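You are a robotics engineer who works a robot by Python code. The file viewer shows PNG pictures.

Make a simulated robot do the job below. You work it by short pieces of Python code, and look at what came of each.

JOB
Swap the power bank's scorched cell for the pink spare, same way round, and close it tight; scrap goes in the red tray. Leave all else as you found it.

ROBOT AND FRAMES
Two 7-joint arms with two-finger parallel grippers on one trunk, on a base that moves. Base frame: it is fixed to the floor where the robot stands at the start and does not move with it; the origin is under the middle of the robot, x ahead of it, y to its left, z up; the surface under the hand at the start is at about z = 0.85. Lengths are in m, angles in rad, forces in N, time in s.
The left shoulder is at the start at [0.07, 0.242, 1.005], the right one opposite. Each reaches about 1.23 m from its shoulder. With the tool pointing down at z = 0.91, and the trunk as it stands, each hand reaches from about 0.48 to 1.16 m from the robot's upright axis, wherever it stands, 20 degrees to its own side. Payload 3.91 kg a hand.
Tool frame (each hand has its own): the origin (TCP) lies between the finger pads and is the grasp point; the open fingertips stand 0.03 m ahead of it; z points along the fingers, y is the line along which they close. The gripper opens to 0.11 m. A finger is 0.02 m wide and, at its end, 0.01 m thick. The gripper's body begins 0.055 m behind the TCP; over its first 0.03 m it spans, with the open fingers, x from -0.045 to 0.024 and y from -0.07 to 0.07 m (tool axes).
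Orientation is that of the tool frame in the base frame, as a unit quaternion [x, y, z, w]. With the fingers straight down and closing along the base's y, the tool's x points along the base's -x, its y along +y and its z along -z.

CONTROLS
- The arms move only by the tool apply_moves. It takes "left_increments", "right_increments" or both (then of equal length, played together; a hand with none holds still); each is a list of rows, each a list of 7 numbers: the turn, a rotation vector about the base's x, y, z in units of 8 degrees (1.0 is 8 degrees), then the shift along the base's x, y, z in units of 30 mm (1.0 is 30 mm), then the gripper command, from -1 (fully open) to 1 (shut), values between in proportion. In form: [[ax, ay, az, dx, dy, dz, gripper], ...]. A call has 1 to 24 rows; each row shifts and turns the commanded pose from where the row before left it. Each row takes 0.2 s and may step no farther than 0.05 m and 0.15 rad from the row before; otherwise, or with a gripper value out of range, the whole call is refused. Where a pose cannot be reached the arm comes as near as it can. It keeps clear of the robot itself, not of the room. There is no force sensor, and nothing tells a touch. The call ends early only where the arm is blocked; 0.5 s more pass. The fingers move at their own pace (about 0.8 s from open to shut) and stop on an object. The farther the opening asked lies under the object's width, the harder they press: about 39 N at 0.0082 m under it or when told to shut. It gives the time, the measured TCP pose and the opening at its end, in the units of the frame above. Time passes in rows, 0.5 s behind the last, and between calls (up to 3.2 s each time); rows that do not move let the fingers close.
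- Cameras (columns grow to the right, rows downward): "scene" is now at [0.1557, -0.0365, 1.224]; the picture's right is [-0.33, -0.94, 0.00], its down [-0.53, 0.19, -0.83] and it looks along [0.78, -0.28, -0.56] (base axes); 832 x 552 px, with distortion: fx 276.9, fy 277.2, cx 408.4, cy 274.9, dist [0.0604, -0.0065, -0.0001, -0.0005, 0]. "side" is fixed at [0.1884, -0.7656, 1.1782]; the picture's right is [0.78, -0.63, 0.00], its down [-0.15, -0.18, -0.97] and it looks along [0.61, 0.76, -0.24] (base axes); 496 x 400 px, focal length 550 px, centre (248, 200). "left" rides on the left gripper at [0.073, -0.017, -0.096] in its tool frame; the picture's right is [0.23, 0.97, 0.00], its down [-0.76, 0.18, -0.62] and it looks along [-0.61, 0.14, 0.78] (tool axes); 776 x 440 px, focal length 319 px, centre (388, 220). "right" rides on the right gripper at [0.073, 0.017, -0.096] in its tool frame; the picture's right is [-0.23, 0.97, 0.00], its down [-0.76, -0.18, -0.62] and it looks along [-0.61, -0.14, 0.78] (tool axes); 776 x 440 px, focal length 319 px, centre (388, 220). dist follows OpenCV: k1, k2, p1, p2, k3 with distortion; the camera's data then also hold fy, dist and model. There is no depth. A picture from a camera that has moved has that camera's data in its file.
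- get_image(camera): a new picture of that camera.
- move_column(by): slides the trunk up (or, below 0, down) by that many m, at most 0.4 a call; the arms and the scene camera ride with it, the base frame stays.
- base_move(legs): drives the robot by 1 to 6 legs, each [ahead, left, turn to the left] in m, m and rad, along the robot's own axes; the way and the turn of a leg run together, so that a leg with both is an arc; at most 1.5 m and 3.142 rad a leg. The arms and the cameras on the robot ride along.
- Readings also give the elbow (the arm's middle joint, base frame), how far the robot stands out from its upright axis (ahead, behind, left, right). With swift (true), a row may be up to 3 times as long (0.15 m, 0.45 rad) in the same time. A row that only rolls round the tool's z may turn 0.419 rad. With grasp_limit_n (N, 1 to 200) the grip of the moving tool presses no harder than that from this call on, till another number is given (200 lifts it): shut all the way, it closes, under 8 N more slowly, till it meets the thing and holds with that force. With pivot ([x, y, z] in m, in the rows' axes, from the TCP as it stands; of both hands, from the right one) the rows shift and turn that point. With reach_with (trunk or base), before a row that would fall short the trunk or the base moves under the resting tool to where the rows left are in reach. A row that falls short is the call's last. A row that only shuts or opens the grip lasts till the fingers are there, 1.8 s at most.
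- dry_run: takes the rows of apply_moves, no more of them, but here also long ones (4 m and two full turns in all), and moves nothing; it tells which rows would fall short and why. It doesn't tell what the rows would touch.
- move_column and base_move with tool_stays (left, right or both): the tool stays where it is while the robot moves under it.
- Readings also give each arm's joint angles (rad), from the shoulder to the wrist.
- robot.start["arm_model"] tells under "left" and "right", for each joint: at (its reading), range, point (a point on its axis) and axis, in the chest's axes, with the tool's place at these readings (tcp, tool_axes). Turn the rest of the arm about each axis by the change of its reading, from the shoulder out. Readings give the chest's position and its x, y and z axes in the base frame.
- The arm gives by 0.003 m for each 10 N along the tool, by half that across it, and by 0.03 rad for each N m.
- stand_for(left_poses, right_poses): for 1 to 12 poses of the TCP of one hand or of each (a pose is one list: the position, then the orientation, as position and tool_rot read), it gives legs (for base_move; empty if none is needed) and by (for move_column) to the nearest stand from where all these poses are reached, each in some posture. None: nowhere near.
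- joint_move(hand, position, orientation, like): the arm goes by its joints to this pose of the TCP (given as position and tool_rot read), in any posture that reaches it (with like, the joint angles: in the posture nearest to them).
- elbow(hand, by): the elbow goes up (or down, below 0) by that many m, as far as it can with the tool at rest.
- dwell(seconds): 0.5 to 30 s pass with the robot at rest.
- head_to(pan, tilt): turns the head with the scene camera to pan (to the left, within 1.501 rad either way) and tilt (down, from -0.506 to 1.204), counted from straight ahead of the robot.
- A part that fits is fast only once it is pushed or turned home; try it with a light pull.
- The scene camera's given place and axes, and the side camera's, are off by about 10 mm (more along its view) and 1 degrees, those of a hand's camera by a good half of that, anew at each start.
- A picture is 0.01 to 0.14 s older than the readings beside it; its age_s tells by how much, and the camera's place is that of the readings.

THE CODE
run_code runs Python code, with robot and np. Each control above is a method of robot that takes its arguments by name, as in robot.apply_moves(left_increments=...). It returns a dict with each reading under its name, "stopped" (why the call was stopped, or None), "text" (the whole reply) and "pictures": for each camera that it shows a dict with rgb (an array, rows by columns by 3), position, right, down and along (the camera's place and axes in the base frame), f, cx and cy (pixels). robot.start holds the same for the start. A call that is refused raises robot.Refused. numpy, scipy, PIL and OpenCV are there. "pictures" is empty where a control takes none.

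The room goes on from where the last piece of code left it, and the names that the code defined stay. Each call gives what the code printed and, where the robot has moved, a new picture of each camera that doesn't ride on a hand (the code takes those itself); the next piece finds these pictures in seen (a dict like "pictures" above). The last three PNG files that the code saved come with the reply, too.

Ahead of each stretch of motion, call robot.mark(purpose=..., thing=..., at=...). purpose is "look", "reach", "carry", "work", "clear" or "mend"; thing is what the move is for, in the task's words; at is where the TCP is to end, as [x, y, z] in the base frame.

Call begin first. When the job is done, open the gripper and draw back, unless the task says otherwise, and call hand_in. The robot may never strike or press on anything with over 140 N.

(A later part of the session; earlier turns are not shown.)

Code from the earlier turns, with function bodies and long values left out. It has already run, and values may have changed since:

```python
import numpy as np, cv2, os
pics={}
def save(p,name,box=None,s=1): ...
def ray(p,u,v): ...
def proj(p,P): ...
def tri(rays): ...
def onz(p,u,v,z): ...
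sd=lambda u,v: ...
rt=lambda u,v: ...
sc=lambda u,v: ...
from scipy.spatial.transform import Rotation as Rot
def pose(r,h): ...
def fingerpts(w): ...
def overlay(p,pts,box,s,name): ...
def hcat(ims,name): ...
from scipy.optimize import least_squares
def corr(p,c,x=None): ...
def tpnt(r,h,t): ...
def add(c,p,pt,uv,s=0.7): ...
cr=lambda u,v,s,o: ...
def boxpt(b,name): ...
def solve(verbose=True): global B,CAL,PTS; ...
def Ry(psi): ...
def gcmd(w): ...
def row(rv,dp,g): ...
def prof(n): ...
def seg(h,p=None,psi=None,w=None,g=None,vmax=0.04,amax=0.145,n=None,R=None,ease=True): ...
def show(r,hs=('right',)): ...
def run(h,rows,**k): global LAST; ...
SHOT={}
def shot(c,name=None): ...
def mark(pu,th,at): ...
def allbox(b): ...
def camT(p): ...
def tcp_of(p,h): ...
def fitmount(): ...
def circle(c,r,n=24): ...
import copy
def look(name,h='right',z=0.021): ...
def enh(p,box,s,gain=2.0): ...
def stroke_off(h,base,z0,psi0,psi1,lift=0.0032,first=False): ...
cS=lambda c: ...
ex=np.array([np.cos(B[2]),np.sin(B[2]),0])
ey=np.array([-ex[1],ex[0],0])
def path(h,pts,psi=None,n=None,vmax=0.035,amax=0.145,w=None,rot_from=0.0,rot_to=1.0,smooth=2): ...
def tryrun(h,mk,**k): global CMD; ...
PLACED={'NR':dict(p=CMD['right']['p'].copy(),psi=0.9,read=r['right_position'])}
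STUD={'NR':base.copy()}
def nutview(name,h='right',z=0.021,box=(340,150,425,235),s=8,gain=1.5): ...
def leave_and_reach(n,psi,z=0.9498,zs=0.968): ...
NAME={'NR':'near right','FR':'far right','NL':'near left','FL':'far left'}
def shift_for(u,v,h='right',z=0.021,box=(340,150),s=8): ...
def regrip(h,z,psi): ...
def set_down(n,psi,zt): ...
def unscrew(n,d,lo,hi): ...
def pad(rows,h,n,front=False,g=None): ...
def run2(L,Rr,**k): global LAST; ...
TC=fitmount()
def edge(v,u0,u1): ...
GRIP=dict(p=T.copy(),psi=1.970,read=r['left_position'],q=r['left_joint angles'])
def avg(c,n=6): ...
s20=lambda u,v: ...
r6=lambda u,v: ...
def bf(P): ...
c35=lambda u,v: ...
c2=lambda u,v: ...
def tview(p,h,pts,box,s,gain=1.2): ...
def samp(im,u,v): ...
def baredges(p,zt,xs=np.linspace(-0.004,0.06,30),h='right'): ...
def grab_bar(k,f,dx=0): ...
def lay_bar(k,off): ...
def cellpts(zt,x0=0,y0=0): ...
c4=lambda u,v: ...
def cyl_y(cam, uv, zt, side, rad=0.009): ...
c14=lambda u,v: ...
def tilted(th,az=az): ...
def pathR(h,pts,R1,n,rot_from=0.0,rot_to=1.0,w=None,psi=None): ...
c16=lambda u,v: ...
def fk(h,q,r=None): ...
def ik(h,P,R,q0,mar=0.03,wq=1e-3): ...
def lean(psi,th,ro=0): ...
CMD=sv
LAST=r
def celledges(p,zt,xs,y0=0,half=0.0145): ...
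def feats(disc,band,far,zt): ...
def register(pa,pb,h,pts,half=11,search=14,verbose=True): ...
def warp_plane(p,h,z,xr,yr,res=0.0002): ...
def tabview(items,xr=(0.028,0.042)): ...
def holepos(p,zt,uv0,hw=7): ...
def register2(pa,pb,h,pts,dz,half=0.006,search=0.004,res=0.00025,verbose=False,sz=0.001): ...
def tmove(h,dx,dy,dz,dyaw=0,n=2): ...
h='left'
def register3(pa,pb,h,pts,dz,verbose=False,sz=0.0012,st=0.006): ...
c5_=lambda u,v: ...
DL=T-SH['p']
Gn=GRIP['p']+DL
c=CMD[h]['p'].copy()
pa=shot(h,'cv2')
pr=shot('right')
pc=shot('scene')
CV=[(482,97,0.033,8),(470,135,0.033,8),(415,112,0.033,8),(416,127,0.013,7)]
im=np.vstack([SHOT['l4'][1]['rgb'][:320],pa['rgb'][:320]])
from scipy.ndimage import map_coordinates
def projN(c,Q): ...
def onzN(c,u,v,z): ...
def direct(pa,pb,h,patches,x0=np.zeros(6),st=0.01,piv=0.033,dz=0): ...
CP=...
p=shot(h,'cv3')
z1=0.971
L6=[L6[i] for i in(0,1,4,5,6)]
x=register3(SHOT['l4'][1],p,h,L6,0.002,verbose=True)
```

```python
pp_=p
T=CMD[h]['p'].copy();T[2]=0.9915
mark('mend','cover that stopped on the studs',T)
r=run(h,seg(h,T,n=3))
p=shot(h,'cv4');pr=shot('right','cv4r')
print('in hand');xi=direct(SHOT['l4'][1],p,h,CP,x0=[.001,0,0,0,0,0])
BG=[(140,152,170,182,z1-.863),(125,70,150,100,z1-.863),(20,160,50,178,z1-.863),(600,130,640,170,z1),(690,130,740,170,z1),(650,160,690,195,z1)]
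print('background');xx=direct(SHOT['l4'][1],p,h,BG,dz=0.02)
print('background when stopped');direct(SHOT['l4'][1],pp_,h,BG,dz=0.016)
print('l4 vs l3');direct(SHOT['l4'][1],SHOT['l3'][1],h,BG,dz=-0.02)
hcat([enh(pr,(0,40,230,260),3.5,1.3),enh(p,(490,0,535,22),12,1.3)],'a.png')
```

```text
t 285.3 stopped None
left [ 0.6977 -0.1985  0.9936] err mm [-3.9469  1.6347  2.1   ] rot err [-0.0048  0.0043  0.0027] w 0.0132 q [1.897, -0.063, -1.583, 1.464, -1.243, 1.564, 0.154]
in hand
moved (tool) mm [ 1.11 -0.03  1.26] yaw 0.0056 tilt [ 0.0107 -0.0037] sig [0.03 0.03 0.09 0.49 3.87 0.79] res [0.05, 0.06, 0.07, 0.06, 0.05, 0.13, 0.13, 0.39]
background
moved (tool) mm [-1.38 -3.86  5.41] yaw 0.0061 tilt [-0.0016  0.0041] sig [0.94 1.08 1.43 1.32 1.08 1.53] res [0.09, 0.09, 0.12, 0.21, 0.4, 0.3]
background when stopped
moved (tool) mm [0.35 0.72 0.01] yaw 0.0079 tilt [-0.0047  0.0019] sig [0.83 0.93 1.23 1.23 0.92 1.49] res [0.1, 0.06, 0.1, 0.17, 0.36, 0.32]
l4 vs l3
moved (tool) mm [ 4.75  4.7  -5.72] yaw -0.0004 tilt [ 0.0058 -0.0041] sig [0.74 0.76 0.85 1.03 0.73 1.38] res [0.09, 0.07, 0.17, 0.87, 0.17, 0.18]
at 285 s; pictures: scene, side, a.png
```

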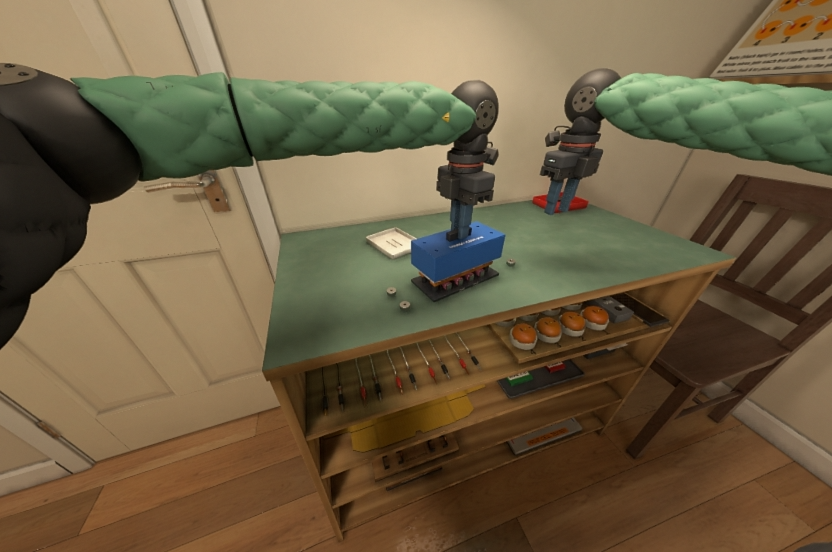

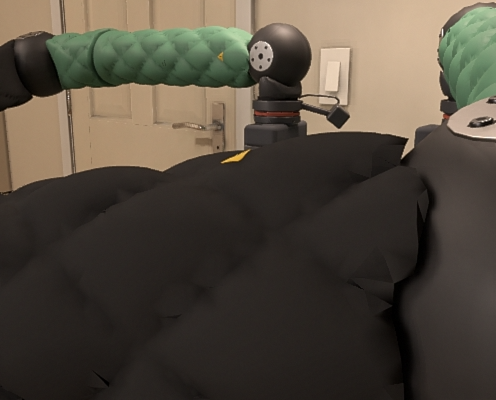

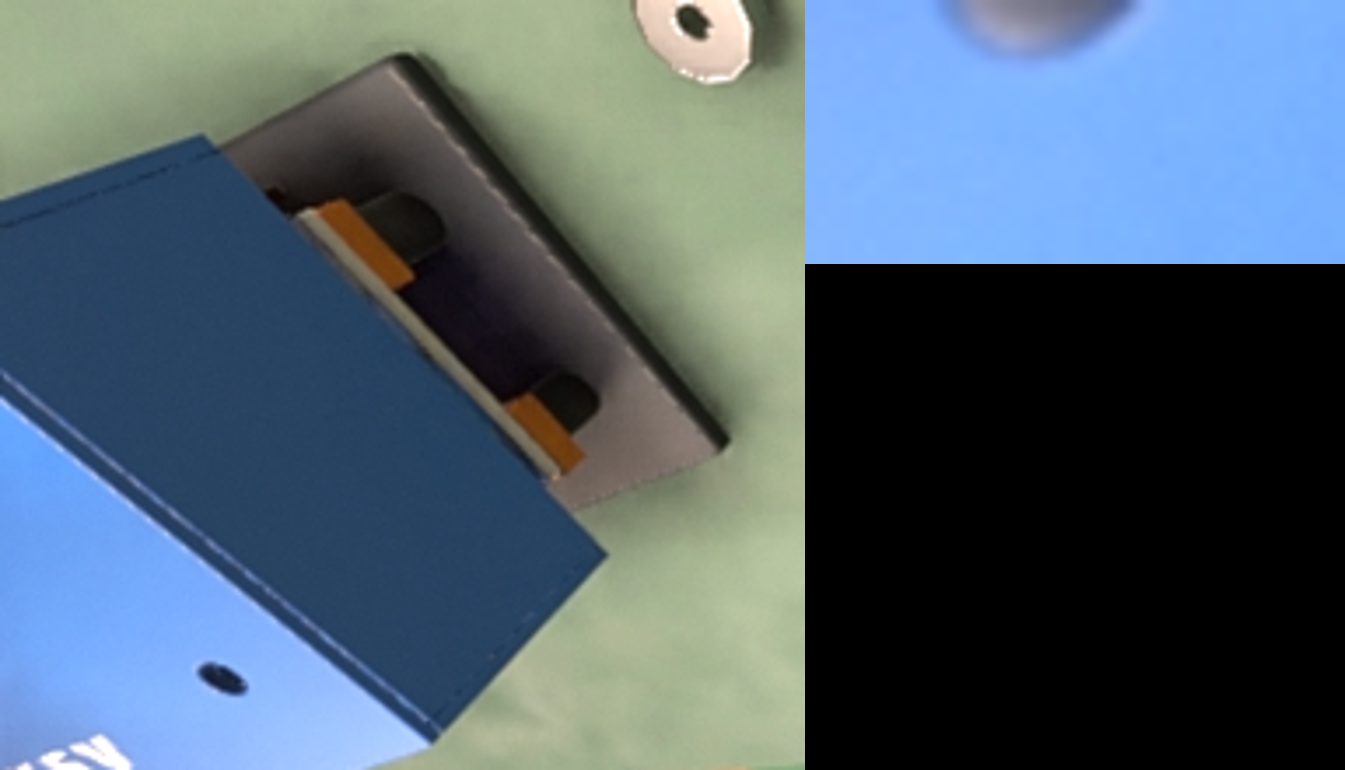

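```python
def lineptsc(p,a,b,n=25,hw=5,fn=lambda c:c[...,1]/(c.sum(-1)+1)):
    im=p['rgb'].astype(float);a=np.array(a,float);b=np.array(b,float);t=(b-a)/np.linalg.norm(b-a);nn=np.array([-t[1],t[0]]);out=[]
    for s_ in np.linspace(0,1,n):
        c0=a+(b-a)*s_;ks=np.linspace(-hw,hw,int(hw*8)+1)
        pr_=np.mean([fn(samp(im,c0[0]+ks*nn[0]+o*t[0],c0[1]+ks*nn[1]+o*t[1])) for o in(-1,0,1)],0)
        th=(pr_[:6].mean()+pr_[-6:].mean())/2;sg=np.sign(pr_-th);i=np.where(sg[1:]!=sg[:-1])[0]
        if len(i)==1:i=i[0];k=ks[i]+(th-pr_[i])/(pr_[i+1]-pr_[i])*(ks[1]-ks[0]);out.append(c0+k*nn)
    return np.array(out)
# table edge in the base frame, seen from l4
def tedge(pp,zt):
    A=onz(TC['left'],700,8,z1-.851);Bq=onz(TC['left'],592,128,z1-.851)
    a=proj(TC['left'],A+[0,0,zt]);b=proj(TC['left'],Bq+[0,0,zt])
    if a[1]<6:a=a+(b-a)*(6-a[1])/(b[1]-a[1])
    return lineptsc(pp,a,b,hw=7)
E0=tedge(SHOT['l4'][1],0);Q0=onzN(TC['left'],E0[:,0],E0[:,1],z1-.851);f0=np.polyfit(Q0[:,0],Q0[:,1],1);print(f0,len(E0),np.std(np.polyval(f0,Q0[:,0])-Q0[:,1]))
def bgfit(pb,dz,sz=0.0015):
    c=TC['left'];E=tedge(pb,dz)
    A=cv2.GaussianBlur(SHOT['l4'][1]['rgb'].astype(np.float32),(0,0),1.2);Bm=cv2.GaussianBlur(pb['rgb'].astype(np.float32),(0,0),1.2);D=[]
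    for u0,v0,u1,v1,z in BG+[(690,200,740,240,z1-0.08)][:0]:
        V,U=np.mgrid[v0:v1,u0:u1];a_=A[V,U].reshape(-1,3);a_=a_-a_.mean(0);D.append((onzN(c,U.ravel()+.5,V.ravel()+.5,z),a_/np.sqrt((a_**2).sum())))
    def res(x):
        r_=[];Rm=Rot.from_rotvec([x[4],x[5],x[3]]);Tf=lambda Q:Rm.apply(Q+[0,0,dz-.057])+[0,0,.057]+x[:3]
        for Q,a_ in D:
            u,v=projN(c,Tf(Q));b_=np.stack([map_coordinates(Bm[:,:,k],[v-.5,u-.5],order=1,mode='nearest') for k in range(3)],-1);b_=b_-b_.mean(0)
            r_.append((b_/np.sqrt((b_**2).sum())-a_).ravel()/0.03)
        u,v=projN(c,Tf(np.array([[xx,np.polyval(f0,xx),z1-.851] for xx in(Q0[0,0],Q0[-1,0])])))
        t=np.array([u[1]-u[0],v[1]-v[0]]);t/=np.linalg.norm(t);r_.append(((E-[u[0],v[0]])@[-t[1],t[0]])/0.5)
        return np.r_[np.concatenate(r_),x[2]/sz,x[4]/.01,x[5]/.01]
    s=least_squares(res,np.zeros(6),x_scale=[1e-3]*3+[1e-2]*3,jac='3-point');sg=np.sqrt(np.diag(np.linalg.inv(s.jac.T@s.jac)))
    print('moved mm',np.round(s.x[:3]*1000,2),'yaw',round(s.x[3],4),'tilt',s.x[4:],'sig',np.round(sg*1000,2),len(E));return s.x
for nm,pb_,dz in(('l3',SHOT['l3'][1],-0.0205),('sh4',SHOT['sh4'][1],-0.0195),('sh6',SHOT['sh6'][1],-0.008),('sh7',SHOT['sh7'][1],-0.0115),('stop',pp_,0.016),('now',p,0.022)):
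    print(nm,end=' ');xx=bgfit(pb_,dz)
```

```text
[0.2538 0.1351] 25 8.809708083764903e-05
l3 moved mm [ 0.58  0.3  -0.34] yaw -0.0034 tilt [ 0.0016 -0.0036] sig [0.43 0.17 0.15 0.59 0.37 1.2 ] 25
sh4 moved mm [1.27 0.42 1.27] yaw 0.0063 tilt [-0.0053  0.0009] sig [0.43 0.17 0.15 0.59 0.38 1.2 ] 25
sh6 moved mm [ 0.61 -0.88  1.62] yaw 0.0152 tilt [-0.0009  0.0003] sig [0.45 0.19 0.17 0.63 0.41 1.25] 25
sh7 moved mm [ 0.34 -0.15  1.48] yaw 0.0144 tilt [-0.0003 -0.0008] sig [0.45 0.18 0.16 0.62 0.41 1.23] 25
stop moved mm [0.92 0.78 0.2 ] yaw 0.0066 tilt [-0.0044 -0.0004] sig [0.49 0.19 0.19 0.67 0.43 1.31] 25
now moved mm [ 1.35 -1.14 -0.14] yaw 0.0075 tilt [0.0014 0.003 ] sig [0.51 0.19 0.2  0.7  0.44 1.34] 25
at 285 s; pictures: none, as the robot has not moved
```

```python
hcat([enh(SHOT['sh4'][1],(330,30,490,295),3,1.1),enh(SHOT['l3'][1],(480,0,560,30),7,1.3),enh(SHOT['l3'][1],(385,265,420,305),10,1.6)],'a.png')
blue=lambda c:(c[...,2]-c[...,1])/(c.sum(-1)+1)
def coverfit(pp,zt):
    out=[]
    for a_,b_ in(((309,6),(297,255)),((574,8),(492,180))):
        E=lineptsc(pp,a_,b_,hw=7,fn=blue);Q=onzN(TC['left'],E[:,0],E[:,1],zt);out.append(np.polyfit(Q[:,0],Q[:,1],1))
    print('edges',out,'width',out[1][1]-out[0][1],'centre',np.mean(out,0));return np.mean(out,0)
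coverfit(SHOT['l4'][1],0.033);coverfit(SHOT['l3'][1],0.033);coverfit(p,0.0343)
hh=h;print('NL hole',holepos(SHOT['l4'][1],0.033,(401,282),6),holepos(p,0.0343,(401,279),6))
```

```text
edges [array([-0.0056, -0.044 ]), array([0.0045, 0.0439])] width 0.0878603668043225 centre [-0.0006 -0.    ]
edges [array([-0.0063, -0.044 ]), array([0.0032, 0.0439])] width 0.08795436873318042 centre [-0.0015 -0.    ]
edges [array([ 0.0003, -0.0441]), array([0.0065, 0.0437])] width 0.08776198451202111 centre [ 0.0034 -0.0002]
NL hole [-0.0744  0.0208  0.033 ] [-0.0735  0.0205  0.0343]
at 285 s; pictures: a.png
```

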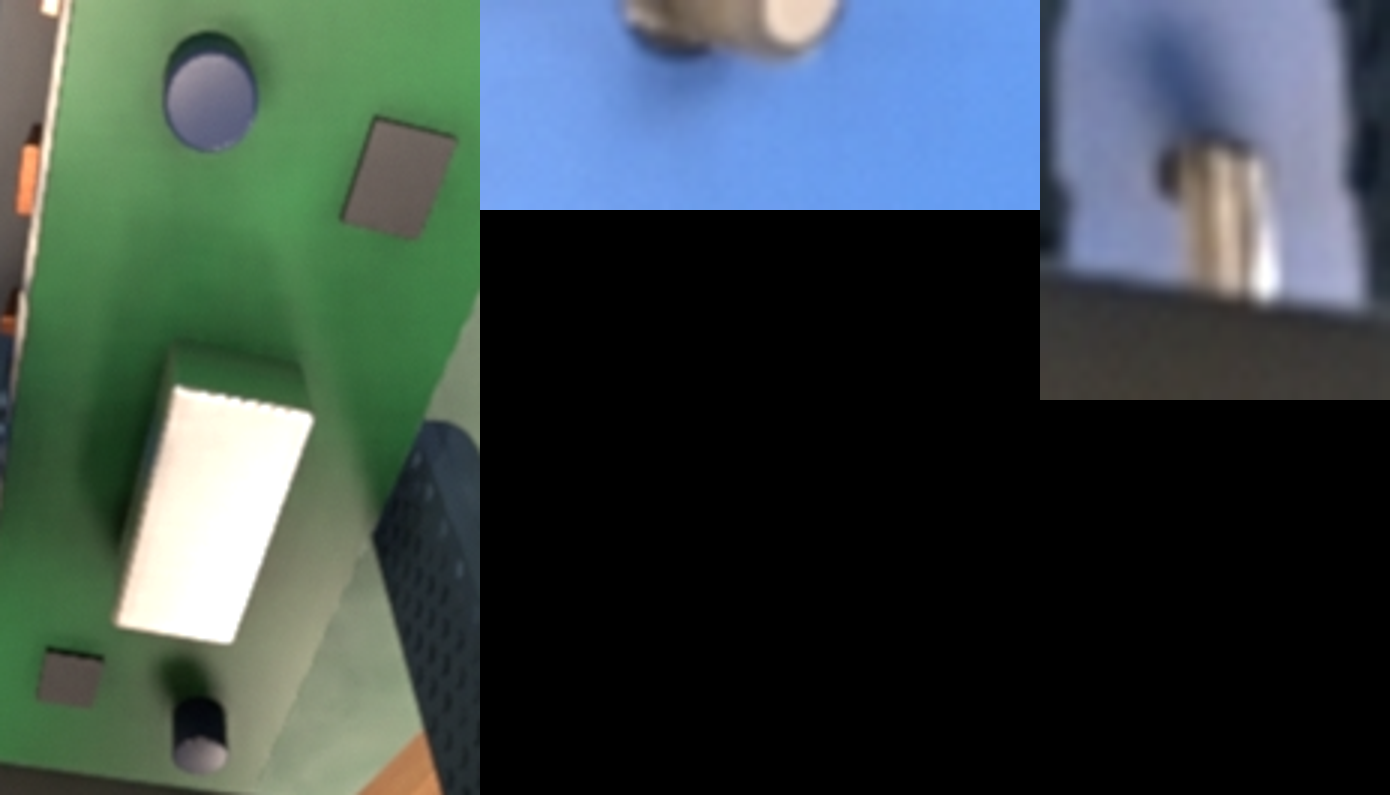

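```python
c3_=lambda u,v:cr(u,v,3,(330,30))
for zb in(0.0215,0.0225,0.0235):
    ch=[onz(TC[h],*c3_(*uv),zb-0.0015) for uv in((398,178),(71,679))];cp=[onz(TC[h],*c3_(*uv),zb-0.010) for uv in((210,101),(201,755))]
    bl=[onz(TC[h],*c3_(*uv),zb-0.0135) for uv in((175,384),(315,413),(233,644),(114,626))]
    print(zb,np.mean(ch,0),np.mean(cp,0),np.mean(bl,0),ch[0]-ch[1],cp[0]-cp[1],bl[0]-bl[3])
grn=lambda c:(c[...,1]-c[...,0])/(c.sum(-1)+1)
out=[]
for a_,b_ in(((357,4),(339,125)),((543,6),(480,150))):
    E=lineptsc(SHOT['sh4'][1],a_,b_,hw=4,fn=grn);Q=onzN(TC['left'],E[:,0],E[:,1],0.0225);out.append(np.polyfit(Q[:,0],Q[:,1],1))
print(out,np.mean(out,0))
print('NR tip in sh4',onz(TC[h],505+180/9,0,0.0225))
print('NR tip in l3',onz(TC[h],480+797/7,8/7,0.021),' sh2',onz(TC[h],200+682/1.8,23/1.8,0.9155-0.929))
```

```text
0.0215 [-0.0008  0.0001  0.02  ] [-0.0006 -0.0003  0.0115] [-0.0015  0.0001  0.008 ] [0.0896 0.0247 0.    ] [ 0.0993 -0.0232  0.    ] [0.0399 0.0001 0.    ]
0.0225 [-0.0014  0.0002  0.021 ] [-0.0013 -0.0001  0.0125] [-0.0022  0.0003  0.009 ] [0.0903 0.0249 0.    ] [ 0.1002 -0.0234  0.    ] [0.0403 0.0001 0.    ]
0.0235 [-0.002   0.0004  0.022 ] [-0.002   0.0001  0.0135] [-0.0029  0.0005  0.01  ] [0.0911 0.0251 0.    ] [ 0.1011 -0.0236  0.    ] [0.0407 0.0001 0.    ]
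[array([ 0.0064, -0.0281]), array([0.0176, 0.0279])] [ 0.012  -0.0001]
NR tip in sh4 [0.0726 0.0223 0.0225]
NR tip in l3 [0.0769 0.0424 0.021 ]  sh2 [ 0.0726  0.0217 -0.0135]
at 285 s; pictures: none, as the robot has not moved
```

```python
print(LAST['right_elbow'])
mark('look','cover against the base, in the side camera',LAST['right_position'])
r=robot.elbow(hand='right',by=0.17);LAST=r;show(r,('left','right'));print(r['right_elbow'])
s=shot('side','cv4s')
hcat([enh(q,(195,185,355,320),4.6,1.3) for q in(SHOT['cover_on'][1],s)],'a.png')
```

```text
[0.3284, -0.7082, 1.115]
t 287.2 stopped None
left [ 0.6997 -0.1962  0.9924] err mm [-1.9469  3.9347  0.9   ] rot err [-0.0048  0.0043  0.0027] w 0.0132 q [1.899, -0.065, -1.583, 1.461, -1.243, 1.566, 0.154]
right [ 0.7578 -0.449   1.0016] err mm [-2.2  1.   1.6] rot err [ 0.0052  0.0067 -0.0037] w 0.0317 q [-0.19, 2.155, 0.117, 1.82, 2.114, -1.339, -2.918]
[0.2958, -0.6431, 1.2939]
at 287 s; pictures: scene, side, a.png
```

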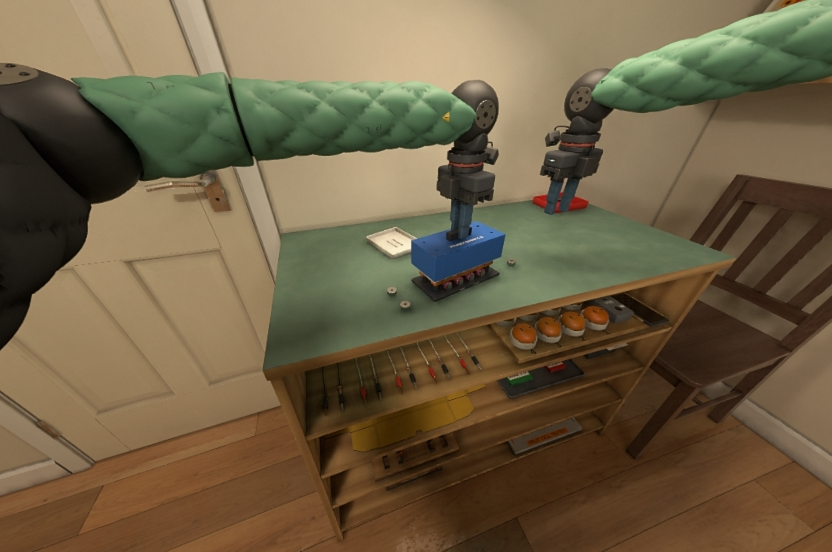

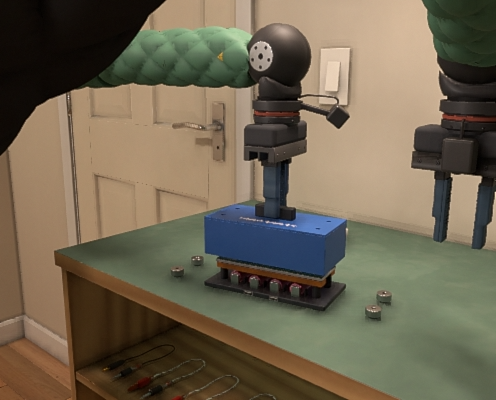

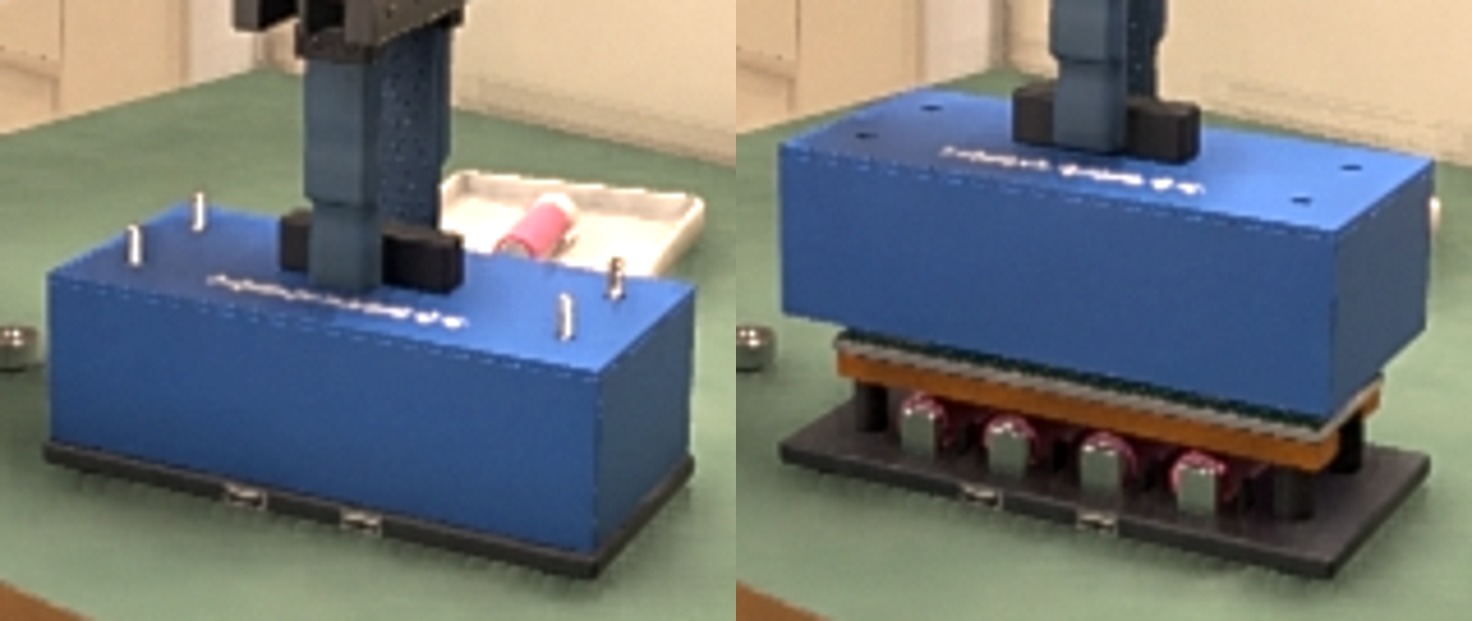

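```python
SC=corr(pics['side'],'side')
def vedge(pp,top,bot,hw=4):
    E=lineptsc(pp,top,bot,n=20,hw=hw,fn=lambda c:c[...,1]);az_=[]
    for u,v in E:
        o,d=ray(SC,u,v);az_.append(np.arctan2(d[1],d[0]))
    return np.mean(az_),np.std(az_),len(E)
cor={'L':boxpt(B,'top_NL'),'R':boxpt(B,'top_FR')}
def side_off(pp,dz,verbose=True):
    out={}
    for k,P_ in cor.items():
        r0=vedge(SHOT['cover_on'][1],proj(SC,P_-[0,0,0.008]),proj(SC,P_-[0,0,0.045]))
        lo=0.008 if k=='L' else 0.032
        r1=vedge(pp,proj(SC,P_+[0,0,dz-lo]),proj(SC,P_+[0,0,dz-0.052]))
        dist=np.linalg.norm((P_-SC['position'])[:2]);n_=np.array([-np.sin(r0[0]),np.cos(r0[0]),0])
        out[k]=(r1[0]-r0[0])*dist
        if verbose:print(k,'offset mm',round(out[k]*1000,2),'along (ex,ey)',round(n_@ex,2),round(n_@ey,2),'std',round(r0[1]*dist*1000,2),round(r1[1]*dist*1000,2),r0[2],r1[2])
    return out
side_off(s,0.042)
def shift2d(pa,pb,box):
    A=cv2.GaussianBlur(pa['rgb'].astype(np.float32).mean(2),(0,0),0.8);Bm=cv2.GaussianBlur(pb['rgb'].astype(np.float32).mean(2),(0,0),0.8)
    V,U=np.mgrid[box[1]:box[3],box[0]:box[2]];a_=A[V,U].ravel();a_=(a_-a_.mean())/a_.std()
    def res(x):
        b_=map_coordinates(Bm,[V.ravel()+x[1],U.ravel()+x[0]],order=3);return (b_-b_.mean())/b_.std()-a_
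    return least_squares(res,[0.,0.]).x
for box in((200,279,216,292),(315,300,335,314),(335,280,352,298),(242,288,282,303)):print('base',shift2d(SHOT['open_s'][1],s,box))
p=shot(h,'cv5');xi=direct(SHOT['l4'][1],p,h,CP,x0=[.001,0,0,0,0,0]);xx=bgfit(p,0.022)
```

```text
L offset mm 1.15 along (ex,ey) -0.53 0.85 std 0.39 0.11 20 20
R offset mm 1.26 along (ex,ey) -0.29 0.96 std 0.16 0.25 20 20
base [-0.0807  0.0119]
base [ 0.0766 -0.1873]
base [-0.0545 -0.0475]
base [0.1407 0.4104]
moved (tool) mm [ 1.13 -0.04  1.27] yaw 0.0053 tilt [ 0.0092 -0.0035] sig [0.03 0.03 0.09 0.49 3.87 0.79] res [0.05, 0.06, 0.07, 0.07, 0.06, 0.13, 0.14, 0.41]
moved mm [ 1.79 -0.53 -0.28] yaw 0.0077 tilt [0.0021 0.0031] sig [0.5  0.19 0.2  0.7  0.42 1.32] 25
at 287 s; pictures: none, as the robot has not moved
```

```python
mark('carry','cover, back onto the power bank',Gn)
r=run(h,tmove(h,0.001,-0.0005,-0.003,0.003))
def covcheck(dz):
    s=shot('side');p=shot(h)
    o=side_off(s,dz+0.0205);xx=bgfit(p,dz)
    dex=(xx[1]-xi[1])-0.0003+0.0003;dey=((o['L']+o['R'])/2+0.41*dex)/0.9
    print('cover off: ex',round(dex*1000,2),'ey',round(dey*1000,2),'yaw',round(xx[3]-xi[3],4),'height',dz+xx[2]);return dex,dey,xx[3]-xi[3]
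o=covcheck(0.019)
```

```text
t 288.0 stopped None
left [ 0.7001 -0.1992  0.9876] err mm [-2.394   1.6644 -0.9   ] rot err [-0.002   0.0048  0.0057] w 0.0132 q [1.895, -0.068, -1.585, 1.459, -1.244, 1.564, 0.154]
L offset mm -0.93 along (ex,ey) -0.53 0.85 std 0.39 0.12 20 20
R offset mm -0.9 along (ex,ey) -0.29 0.96 std 0.16 0.1 20 20
moved mm [-0.39 -0.35 -0.43] yaw 0.0071 tilt [0.0021 0.0038] sig [0.48 0.19 0.19 0.64 0.42 1.28] 25
cover off: ex -0.31 ey -1.16 yaw 0.0018 height 0.018568706577675172
at 288 s; pictures: scene, side
```

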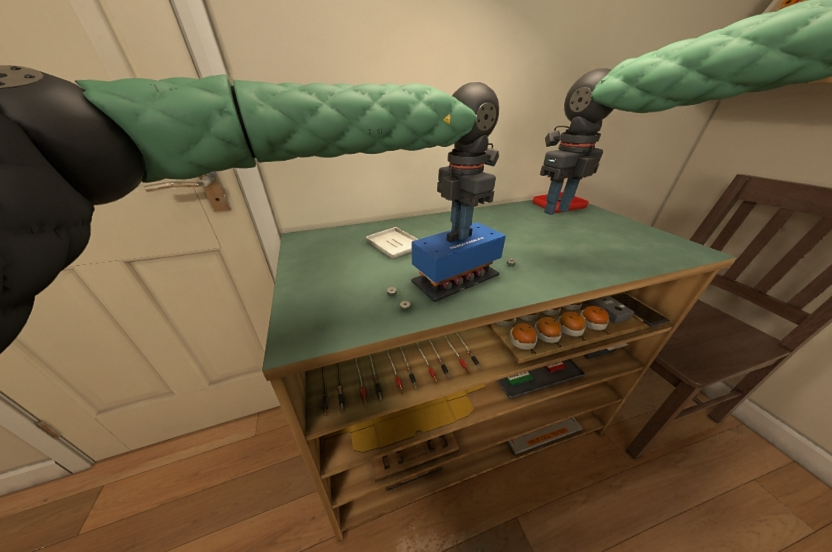

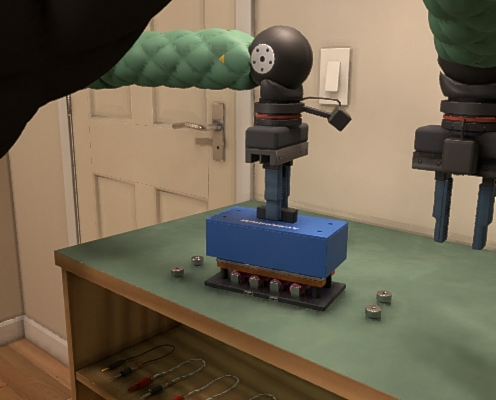

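```python
r=run(h,tmove(h,-0.0008,-0.0002,-0.0005,0,n=1))
o=covcheck(0.018)
```

```text
t 288.4 stopped None
left [ 0.7008 -0.1974  0.9884] err mm [-1.5724  2.6488  0.4   ] rot err [-0.0048  0.0043  0.0057] w 0.0132 q [1.894, -0.065, -1.587, 1.461, -1.246, 1.562, 0.152]
L offset mm -0.78 along (ex,ey) -0.53 0.85 std 0.39 0.13 20 20
R offset mm -0.33 along (ex,ey) -0.29 0.96 std 0.16 0.25 20 20
moved mm [ 0.63  0.75 -0.45] yaw 0.0074 tilt [0.0018 0.0027] sig [0.49 0.19 0.19 0.66 0.43 1.31] 25
cover off: ex 0.79 ey -0.26 yaw 0.0022 height 0.017546030922879784
at 288 s; pictures: scene, side
```

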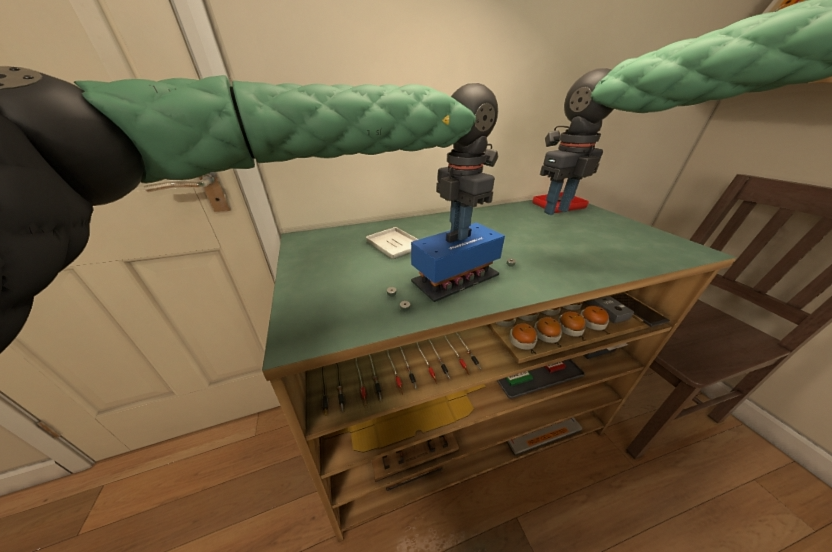

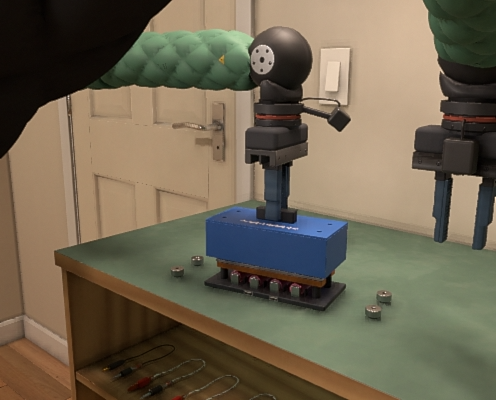

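```python
r=run(h,tmove(h,0,0.0005,-0.004,0,n=3))
o=covcheck(0.0145)
```

```text
t 289.2 stopped None
left [ 0.6994 -0.1988  0.9844] err mm [-2.5105  1.4403  0.4   ] rot err [-0.0048  0.0043  0.0057] w 0.0132 q [1.89, -0.063, -1.588, 1.468, -1.25, 1.557, 0.155]
L offset mm 0.61 along (ex,ey) -0.53 0.85 std 0.39 0.12 20 20
R offset mm 0.65 along (ex,ey) -0.29 0.96 std 0.16 0.17 20 20
moved mm [ 1.39 -0.55 -0.92] yaw 0.0064 tilt [0.0022 0.0017] sig [0.5  0.19 0.19 0.69 0.43 1.33] 25
cover off: ex -0.51 ey 0.47 yaw 0.0011 height 0.013582303189668925
at 289 s; pictures: scene, side
```

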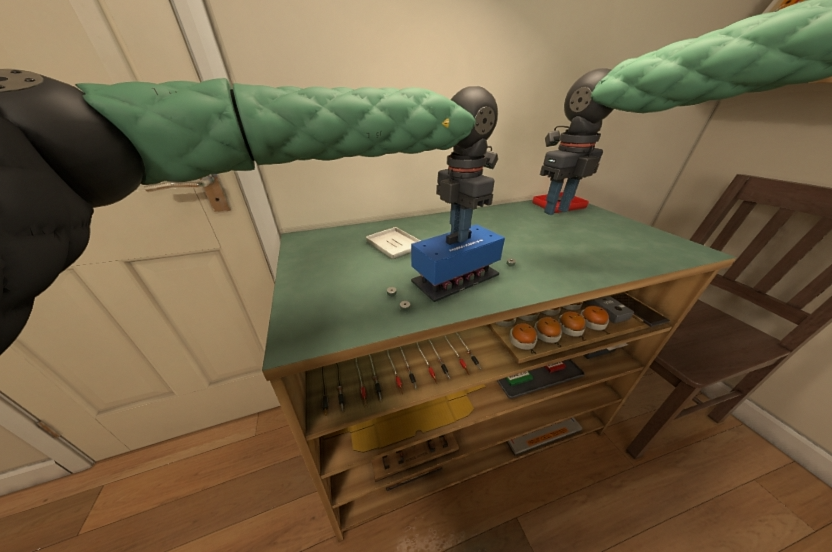

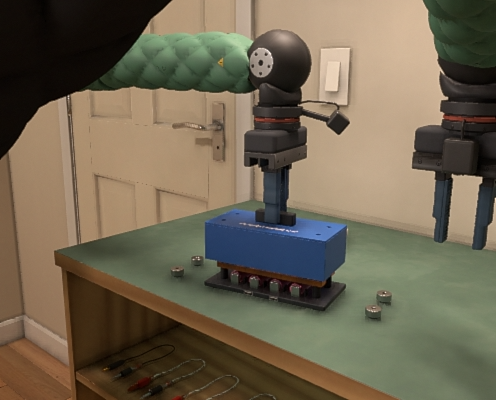

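```python
r=run(h,tmove(h,0.0002,-0.0002,-0.008,0,n=3))
for z in(0.966,0.957,0.9492):
    if r['stopped'] or r['left_position'][2]-CMD[h]['p'][2]>0.0032:break
    T=CMD[h]['p'].copy();T[2]=z;r=run(h,seg(h,T,n=2))
s=shot('side','closed');p=shot(h)
hcat([enh(q,(195,205,355,320),4.6,1.3) for q in(SHOT['cover_on'][1],s)],'a.png')
```

```text
t 290.1 stopped None
left [ 0.6987 -0.1976  0.9753] err mm [-3.4718  2.7485 -0.7   ] rot err [-0.0048  0.0043  0.0057] w 0.0132 q [1.883, -0.063, -1.595, 1.473, -1.257, 1.55, 0.159]
t 290.8 stopped None
left [ 0.6999 -0.199   0.966 ] err mm [-2.2718  1.3485  0.    ] rot err [-0.0037  0.0059  0.0057] w 0.0131 q [1.874, -0.065, -1.602, 1.475, -1.264, 1.541, 0.161]
t 291.7 stopped None
left [ 0.6995 -0.1984  0.9573] err mm [-2.6718  1.9485  0.3   ] rot err [-0.0042  0.0087  0.0057] w 0.0132 q [1.874, -0.065, -1.62, 1.48, -1.26, 1.525, 0.159]
t 292.4 stopped None
left [ 0.6989 -0.1974  0.9505] err mm [-3.2718  2.9485  1.3   ] rot err [-0.0048  0.0043  0.0057] w 0.0132 q [1.868, -0.063, -1.623, 1.485, -1.267, 1.515, 0.162]
at 292 s; pictures: scene, side, a.png
```

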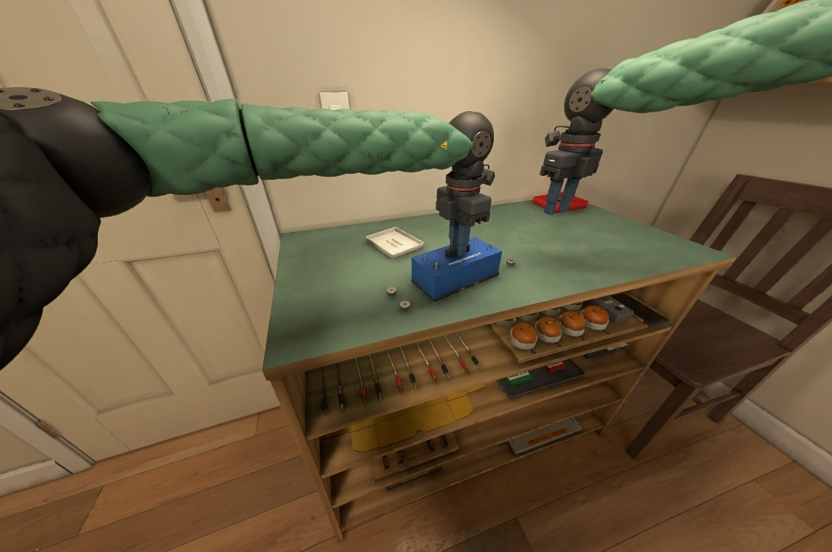

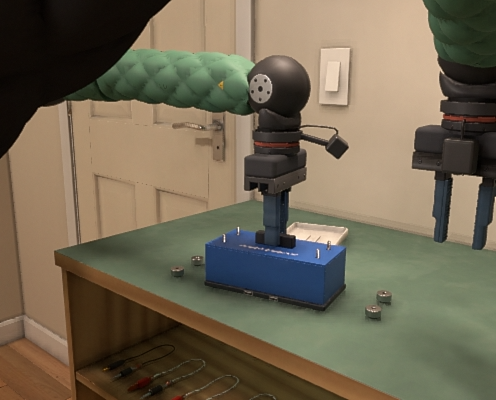

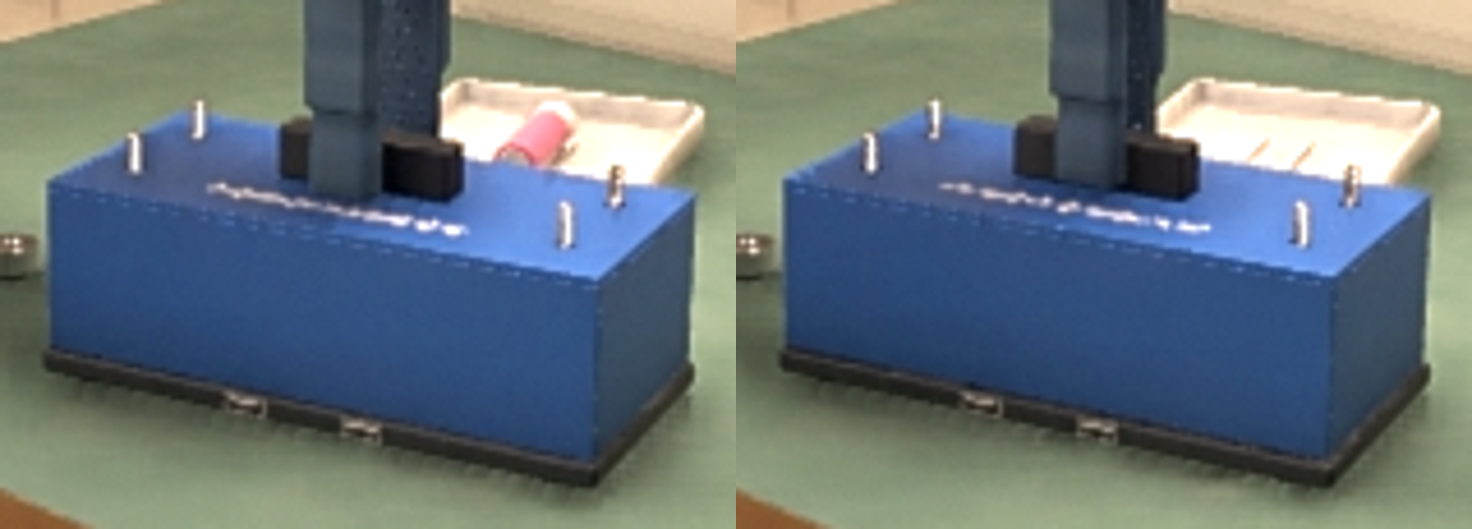

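```python
c=CMD['left']['p'].copy();LW=np.array([0.70,0.16,1.07])
mark('clear','let go of the cover',LW)
r=run('left',seg('left',w=0.036,n=1)+seg('left',c+[0,0,0.022],n=1))
sv=copy.deepcopy(CMD)
L=path('left',[[c[0],c[1],1.04],LW],vmax=0.04,w=0.06)
DO=np.array([-0.0006,0.0003,0])
T=PLACED['NR']['p']+DO;T[2]=0.8825
Rr=path('right',[[T[0],T[1]-0.01,0.95],T+[0,0,0.012]],psi=3.35,vmax=0.025)+seg('right',T,n=2)
n=max(len(L),len(Rr)+5);L=pad(L,'left',n);Rr=pad(Rr,'right',n,True)
t=robot.dry_run(left_increments=L,right_increments=Rr)['text'];print(t)
h='right'
if 'every' in t:
    mark('reach','near right thumb nut',T)
    r=run2(L,Rr)
    s=shot('side')
    hcat([nutview('n1',z=0.0205),enh(s,(195,205,395,330),4,1.3)],'a.png')
else: CMD=sv
```

```text
t 293.6 stopped None
left [ 0.7011 -0.199   0.9714] err mm [-1.0718  1.3485  0.2   ] rot err [-0.007   0.0081  0.0057] w 0.036 q [1.887, -0.063, -1.606, 1.473, -1.251, 1.538, 0.154]
every row is in reach
t 297.5 stopped None
left [0.6978 0.1618 1.0707] err mm [-2.2  1.8  0.7] rot err [-0.0003  0.0037  0.0057] w 0.0601 q [1.953, 0.522, -1.557, 1.752, -1.208, 1.707, -0.115]
right [ 0.7324 -0.3535  0.8847] err mm [-1.7855  1.0625  2.2   ] rot err [ 0.0016  0.0042 -0.0001] w 0.0317 q [-0.374, 2.217, 0.148, 2.002, 2.042, -1.089, -2.663]
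at 298 s; pictures: scene, side, a.png
```

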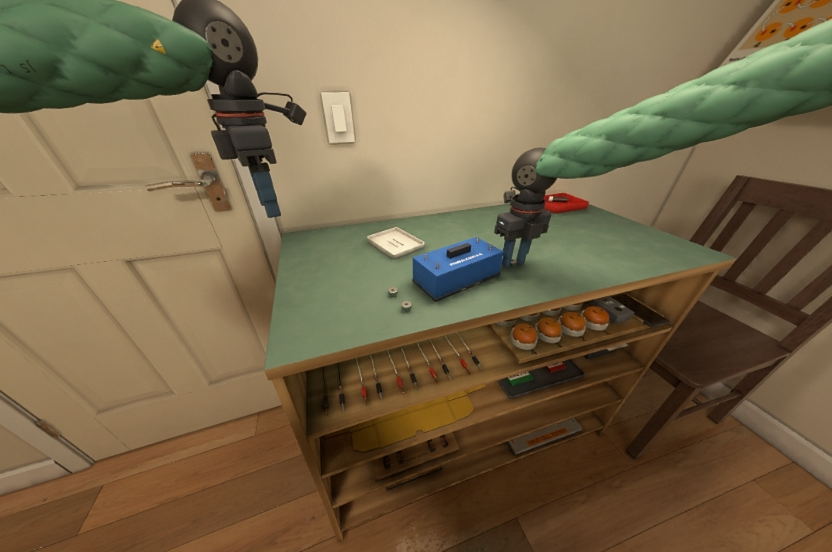

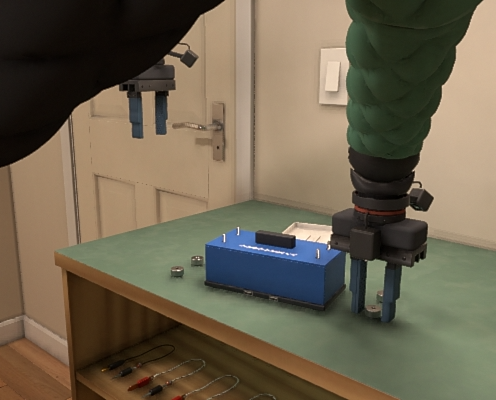

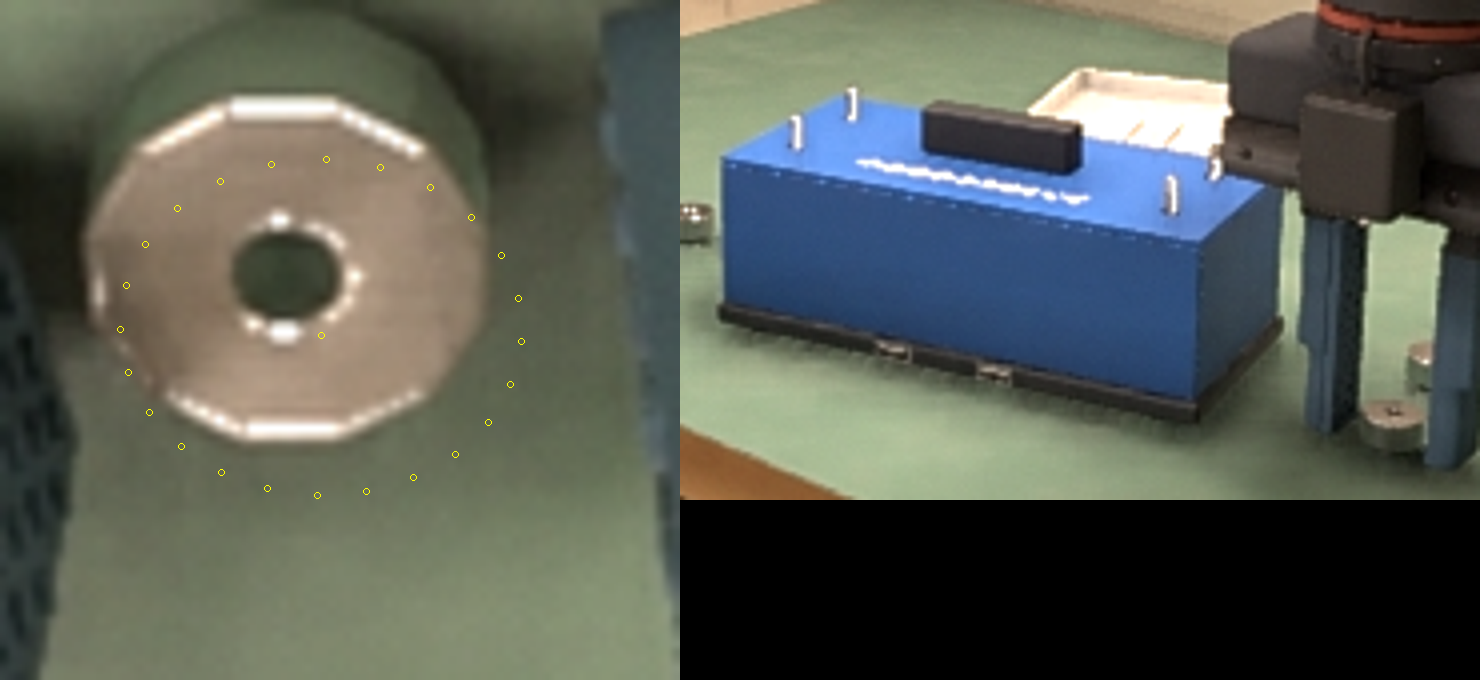

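```python
def bore(p,guess=(380.2,191.8),search=14):
    """centre of the nut's dark bore, in px"""
    g=cv2.GaussianBlur(np.log(p['rgb'][:,:,0].astype(np.float32)+10),(0,0),0.6)
    V,U=np.mgrid[-12:13,-12:13];rr=np.sqrt((U/6.6)**2+(V/5.6)**2);t=np.clip((rr-0.85)/0.3,0,1).astype(np.float32)
    u0,v0=int(guess[0])-12-search,int(guess[1])-12-search
    m=cv2.matchTemplate(np.minimum(g,np.percentile(g[v0+search:v0+search+25,u0+search:u0+search+25],70))[v0:v0+25+2*search,u0:u0+25+2*search].astype(np.float32),t,cv2.TM_CCOEFF_NORMED);j,i=np.unravel_index(m.argmax(),m.shape)
    di=0.5*(m[j,i-1]-m[j,i+1])/(m[j,i-1]-2*m[j,i]+m[j,i+1]);dj=0.5*(m[j-1,i]-m[j+1,i])/(m[j-1,i]-2*m[j,i]+m[j+1,i])
    return np.array([u0+i+di+12.5,v0+j+dj+12.5]),float(m.max())
uv,sc_=bore(SHOT['n1'][1]);print(uv,sc_,cr(286,274,8,(340,150)))
t=onz(TC[h],*cr(286,274,8,(340,150)),0.0208);print(t)
r=run(h,tmove(h,t[0]*0.9,t[1]*0.9,0,n=2))
im=nutview('n2',z=0.0205,s=6);uv,sc_=bore(SHOT['n2'][1]);t=onz(TC[h],*uv,0.0208);print(uv,sc_,t)
im.save('a.png')
```

```text
[375.5826 184.4359] 0.9632173180580139 (375.75, 184.25)
[ 0.0038 -0.0009  0.0208]
t 298.2 stopped None
right [ 0.7368 -0.3531  0.8831] err mm [-0.6029 -0.0603  0.6   ] rot err [ 0.0012  0.0082 -0.0001] w 0.0317 q [-0.386, 2.218, 0.157, 1.991, 2.044, -1.089, -2.667]
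[377.3251 194.6065] 0.9648346304893494 [-0.0012 -0.0015  0.0208]
at 298 s; pictures: scene, side, a.png
```

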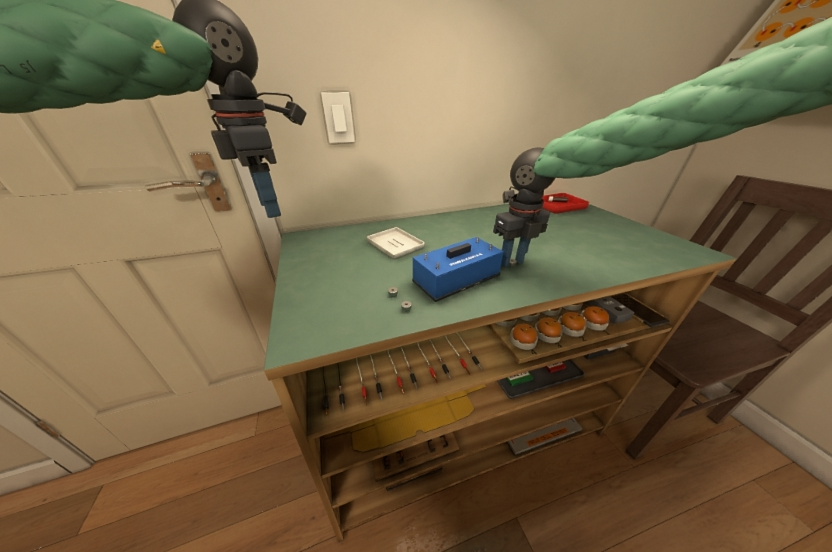

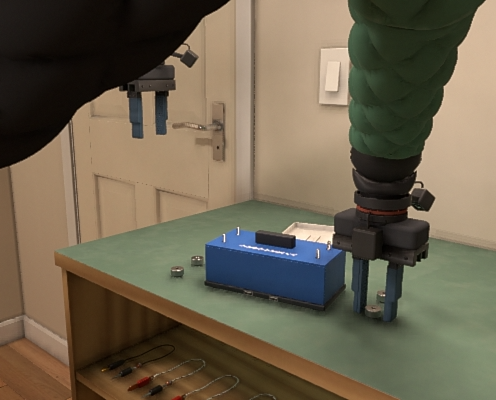

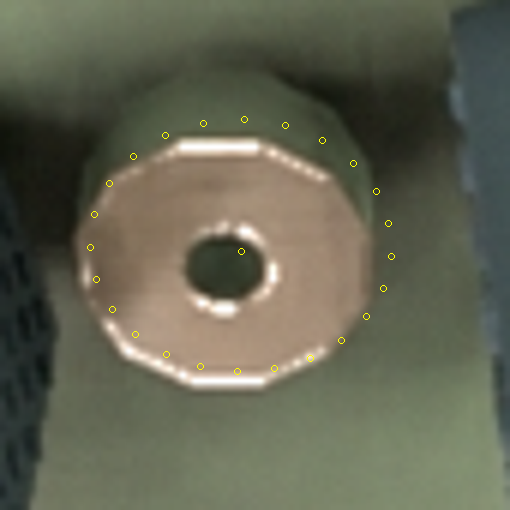

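```python
def carry_to(n,psi):
    c=CMD[h]['p'].copy();T=np.array([*STUD[n],0.9795])+DO
    mark('carry',NAME[n]+' thumb nut onto its stud',[*T[:2],0.953])
    r=run(h,seg(h,g=1.0,n=1),grasp_limit_n=25)
    r=run(h,seg(h,c+[0,0,0.01],n=1)+path(h,[[c[0],c[1],0.988],T+[0,0,0.009],T],psi=psi,vmax=0.028))
    return r
r=carry_to('NR',3.5)
p=shot(h,'n3');uv,sc_=bore(p);print(uv,sc_,onz(TC[h],*uv,0.020))
zt=r['right_position'][2]-0.929
hcat([tview(p,h,[[0,0,zt],[0,0,zt+0.012],[0,0,0.02]],(350,125,415,225),8,1.5),enh(p,(0,0,500,300),1.8,1.1)],'a.png')
```

```text
t 300.1 stopped None
right [ 0.7368 -0.3527  0.8833] err mm [-0.6029  0.3397  0.8   ] rot err [ 0.0036  0.0044 -0.0001] w 0.0185 q [-0.386, 2.217, 0.159, 1.991, 2.042, -1.087, -2.667]
t 302.2 stopped None
right [ 0.7077 -0.275   0.9806] err mm [-1.7042  1.2454  1.1   ] rot err [ 0.002   0.0004 -0.0044] w 0.0185 q [-0.339, 2.25, 0.34, 2.04, 2.122, -1.23, -2.688]
[380.5879 192.3934] 0.8619545698165894 [0.0001 0.0002 0.02  ]
at 302 s; pictures: scene, side, a.png
```

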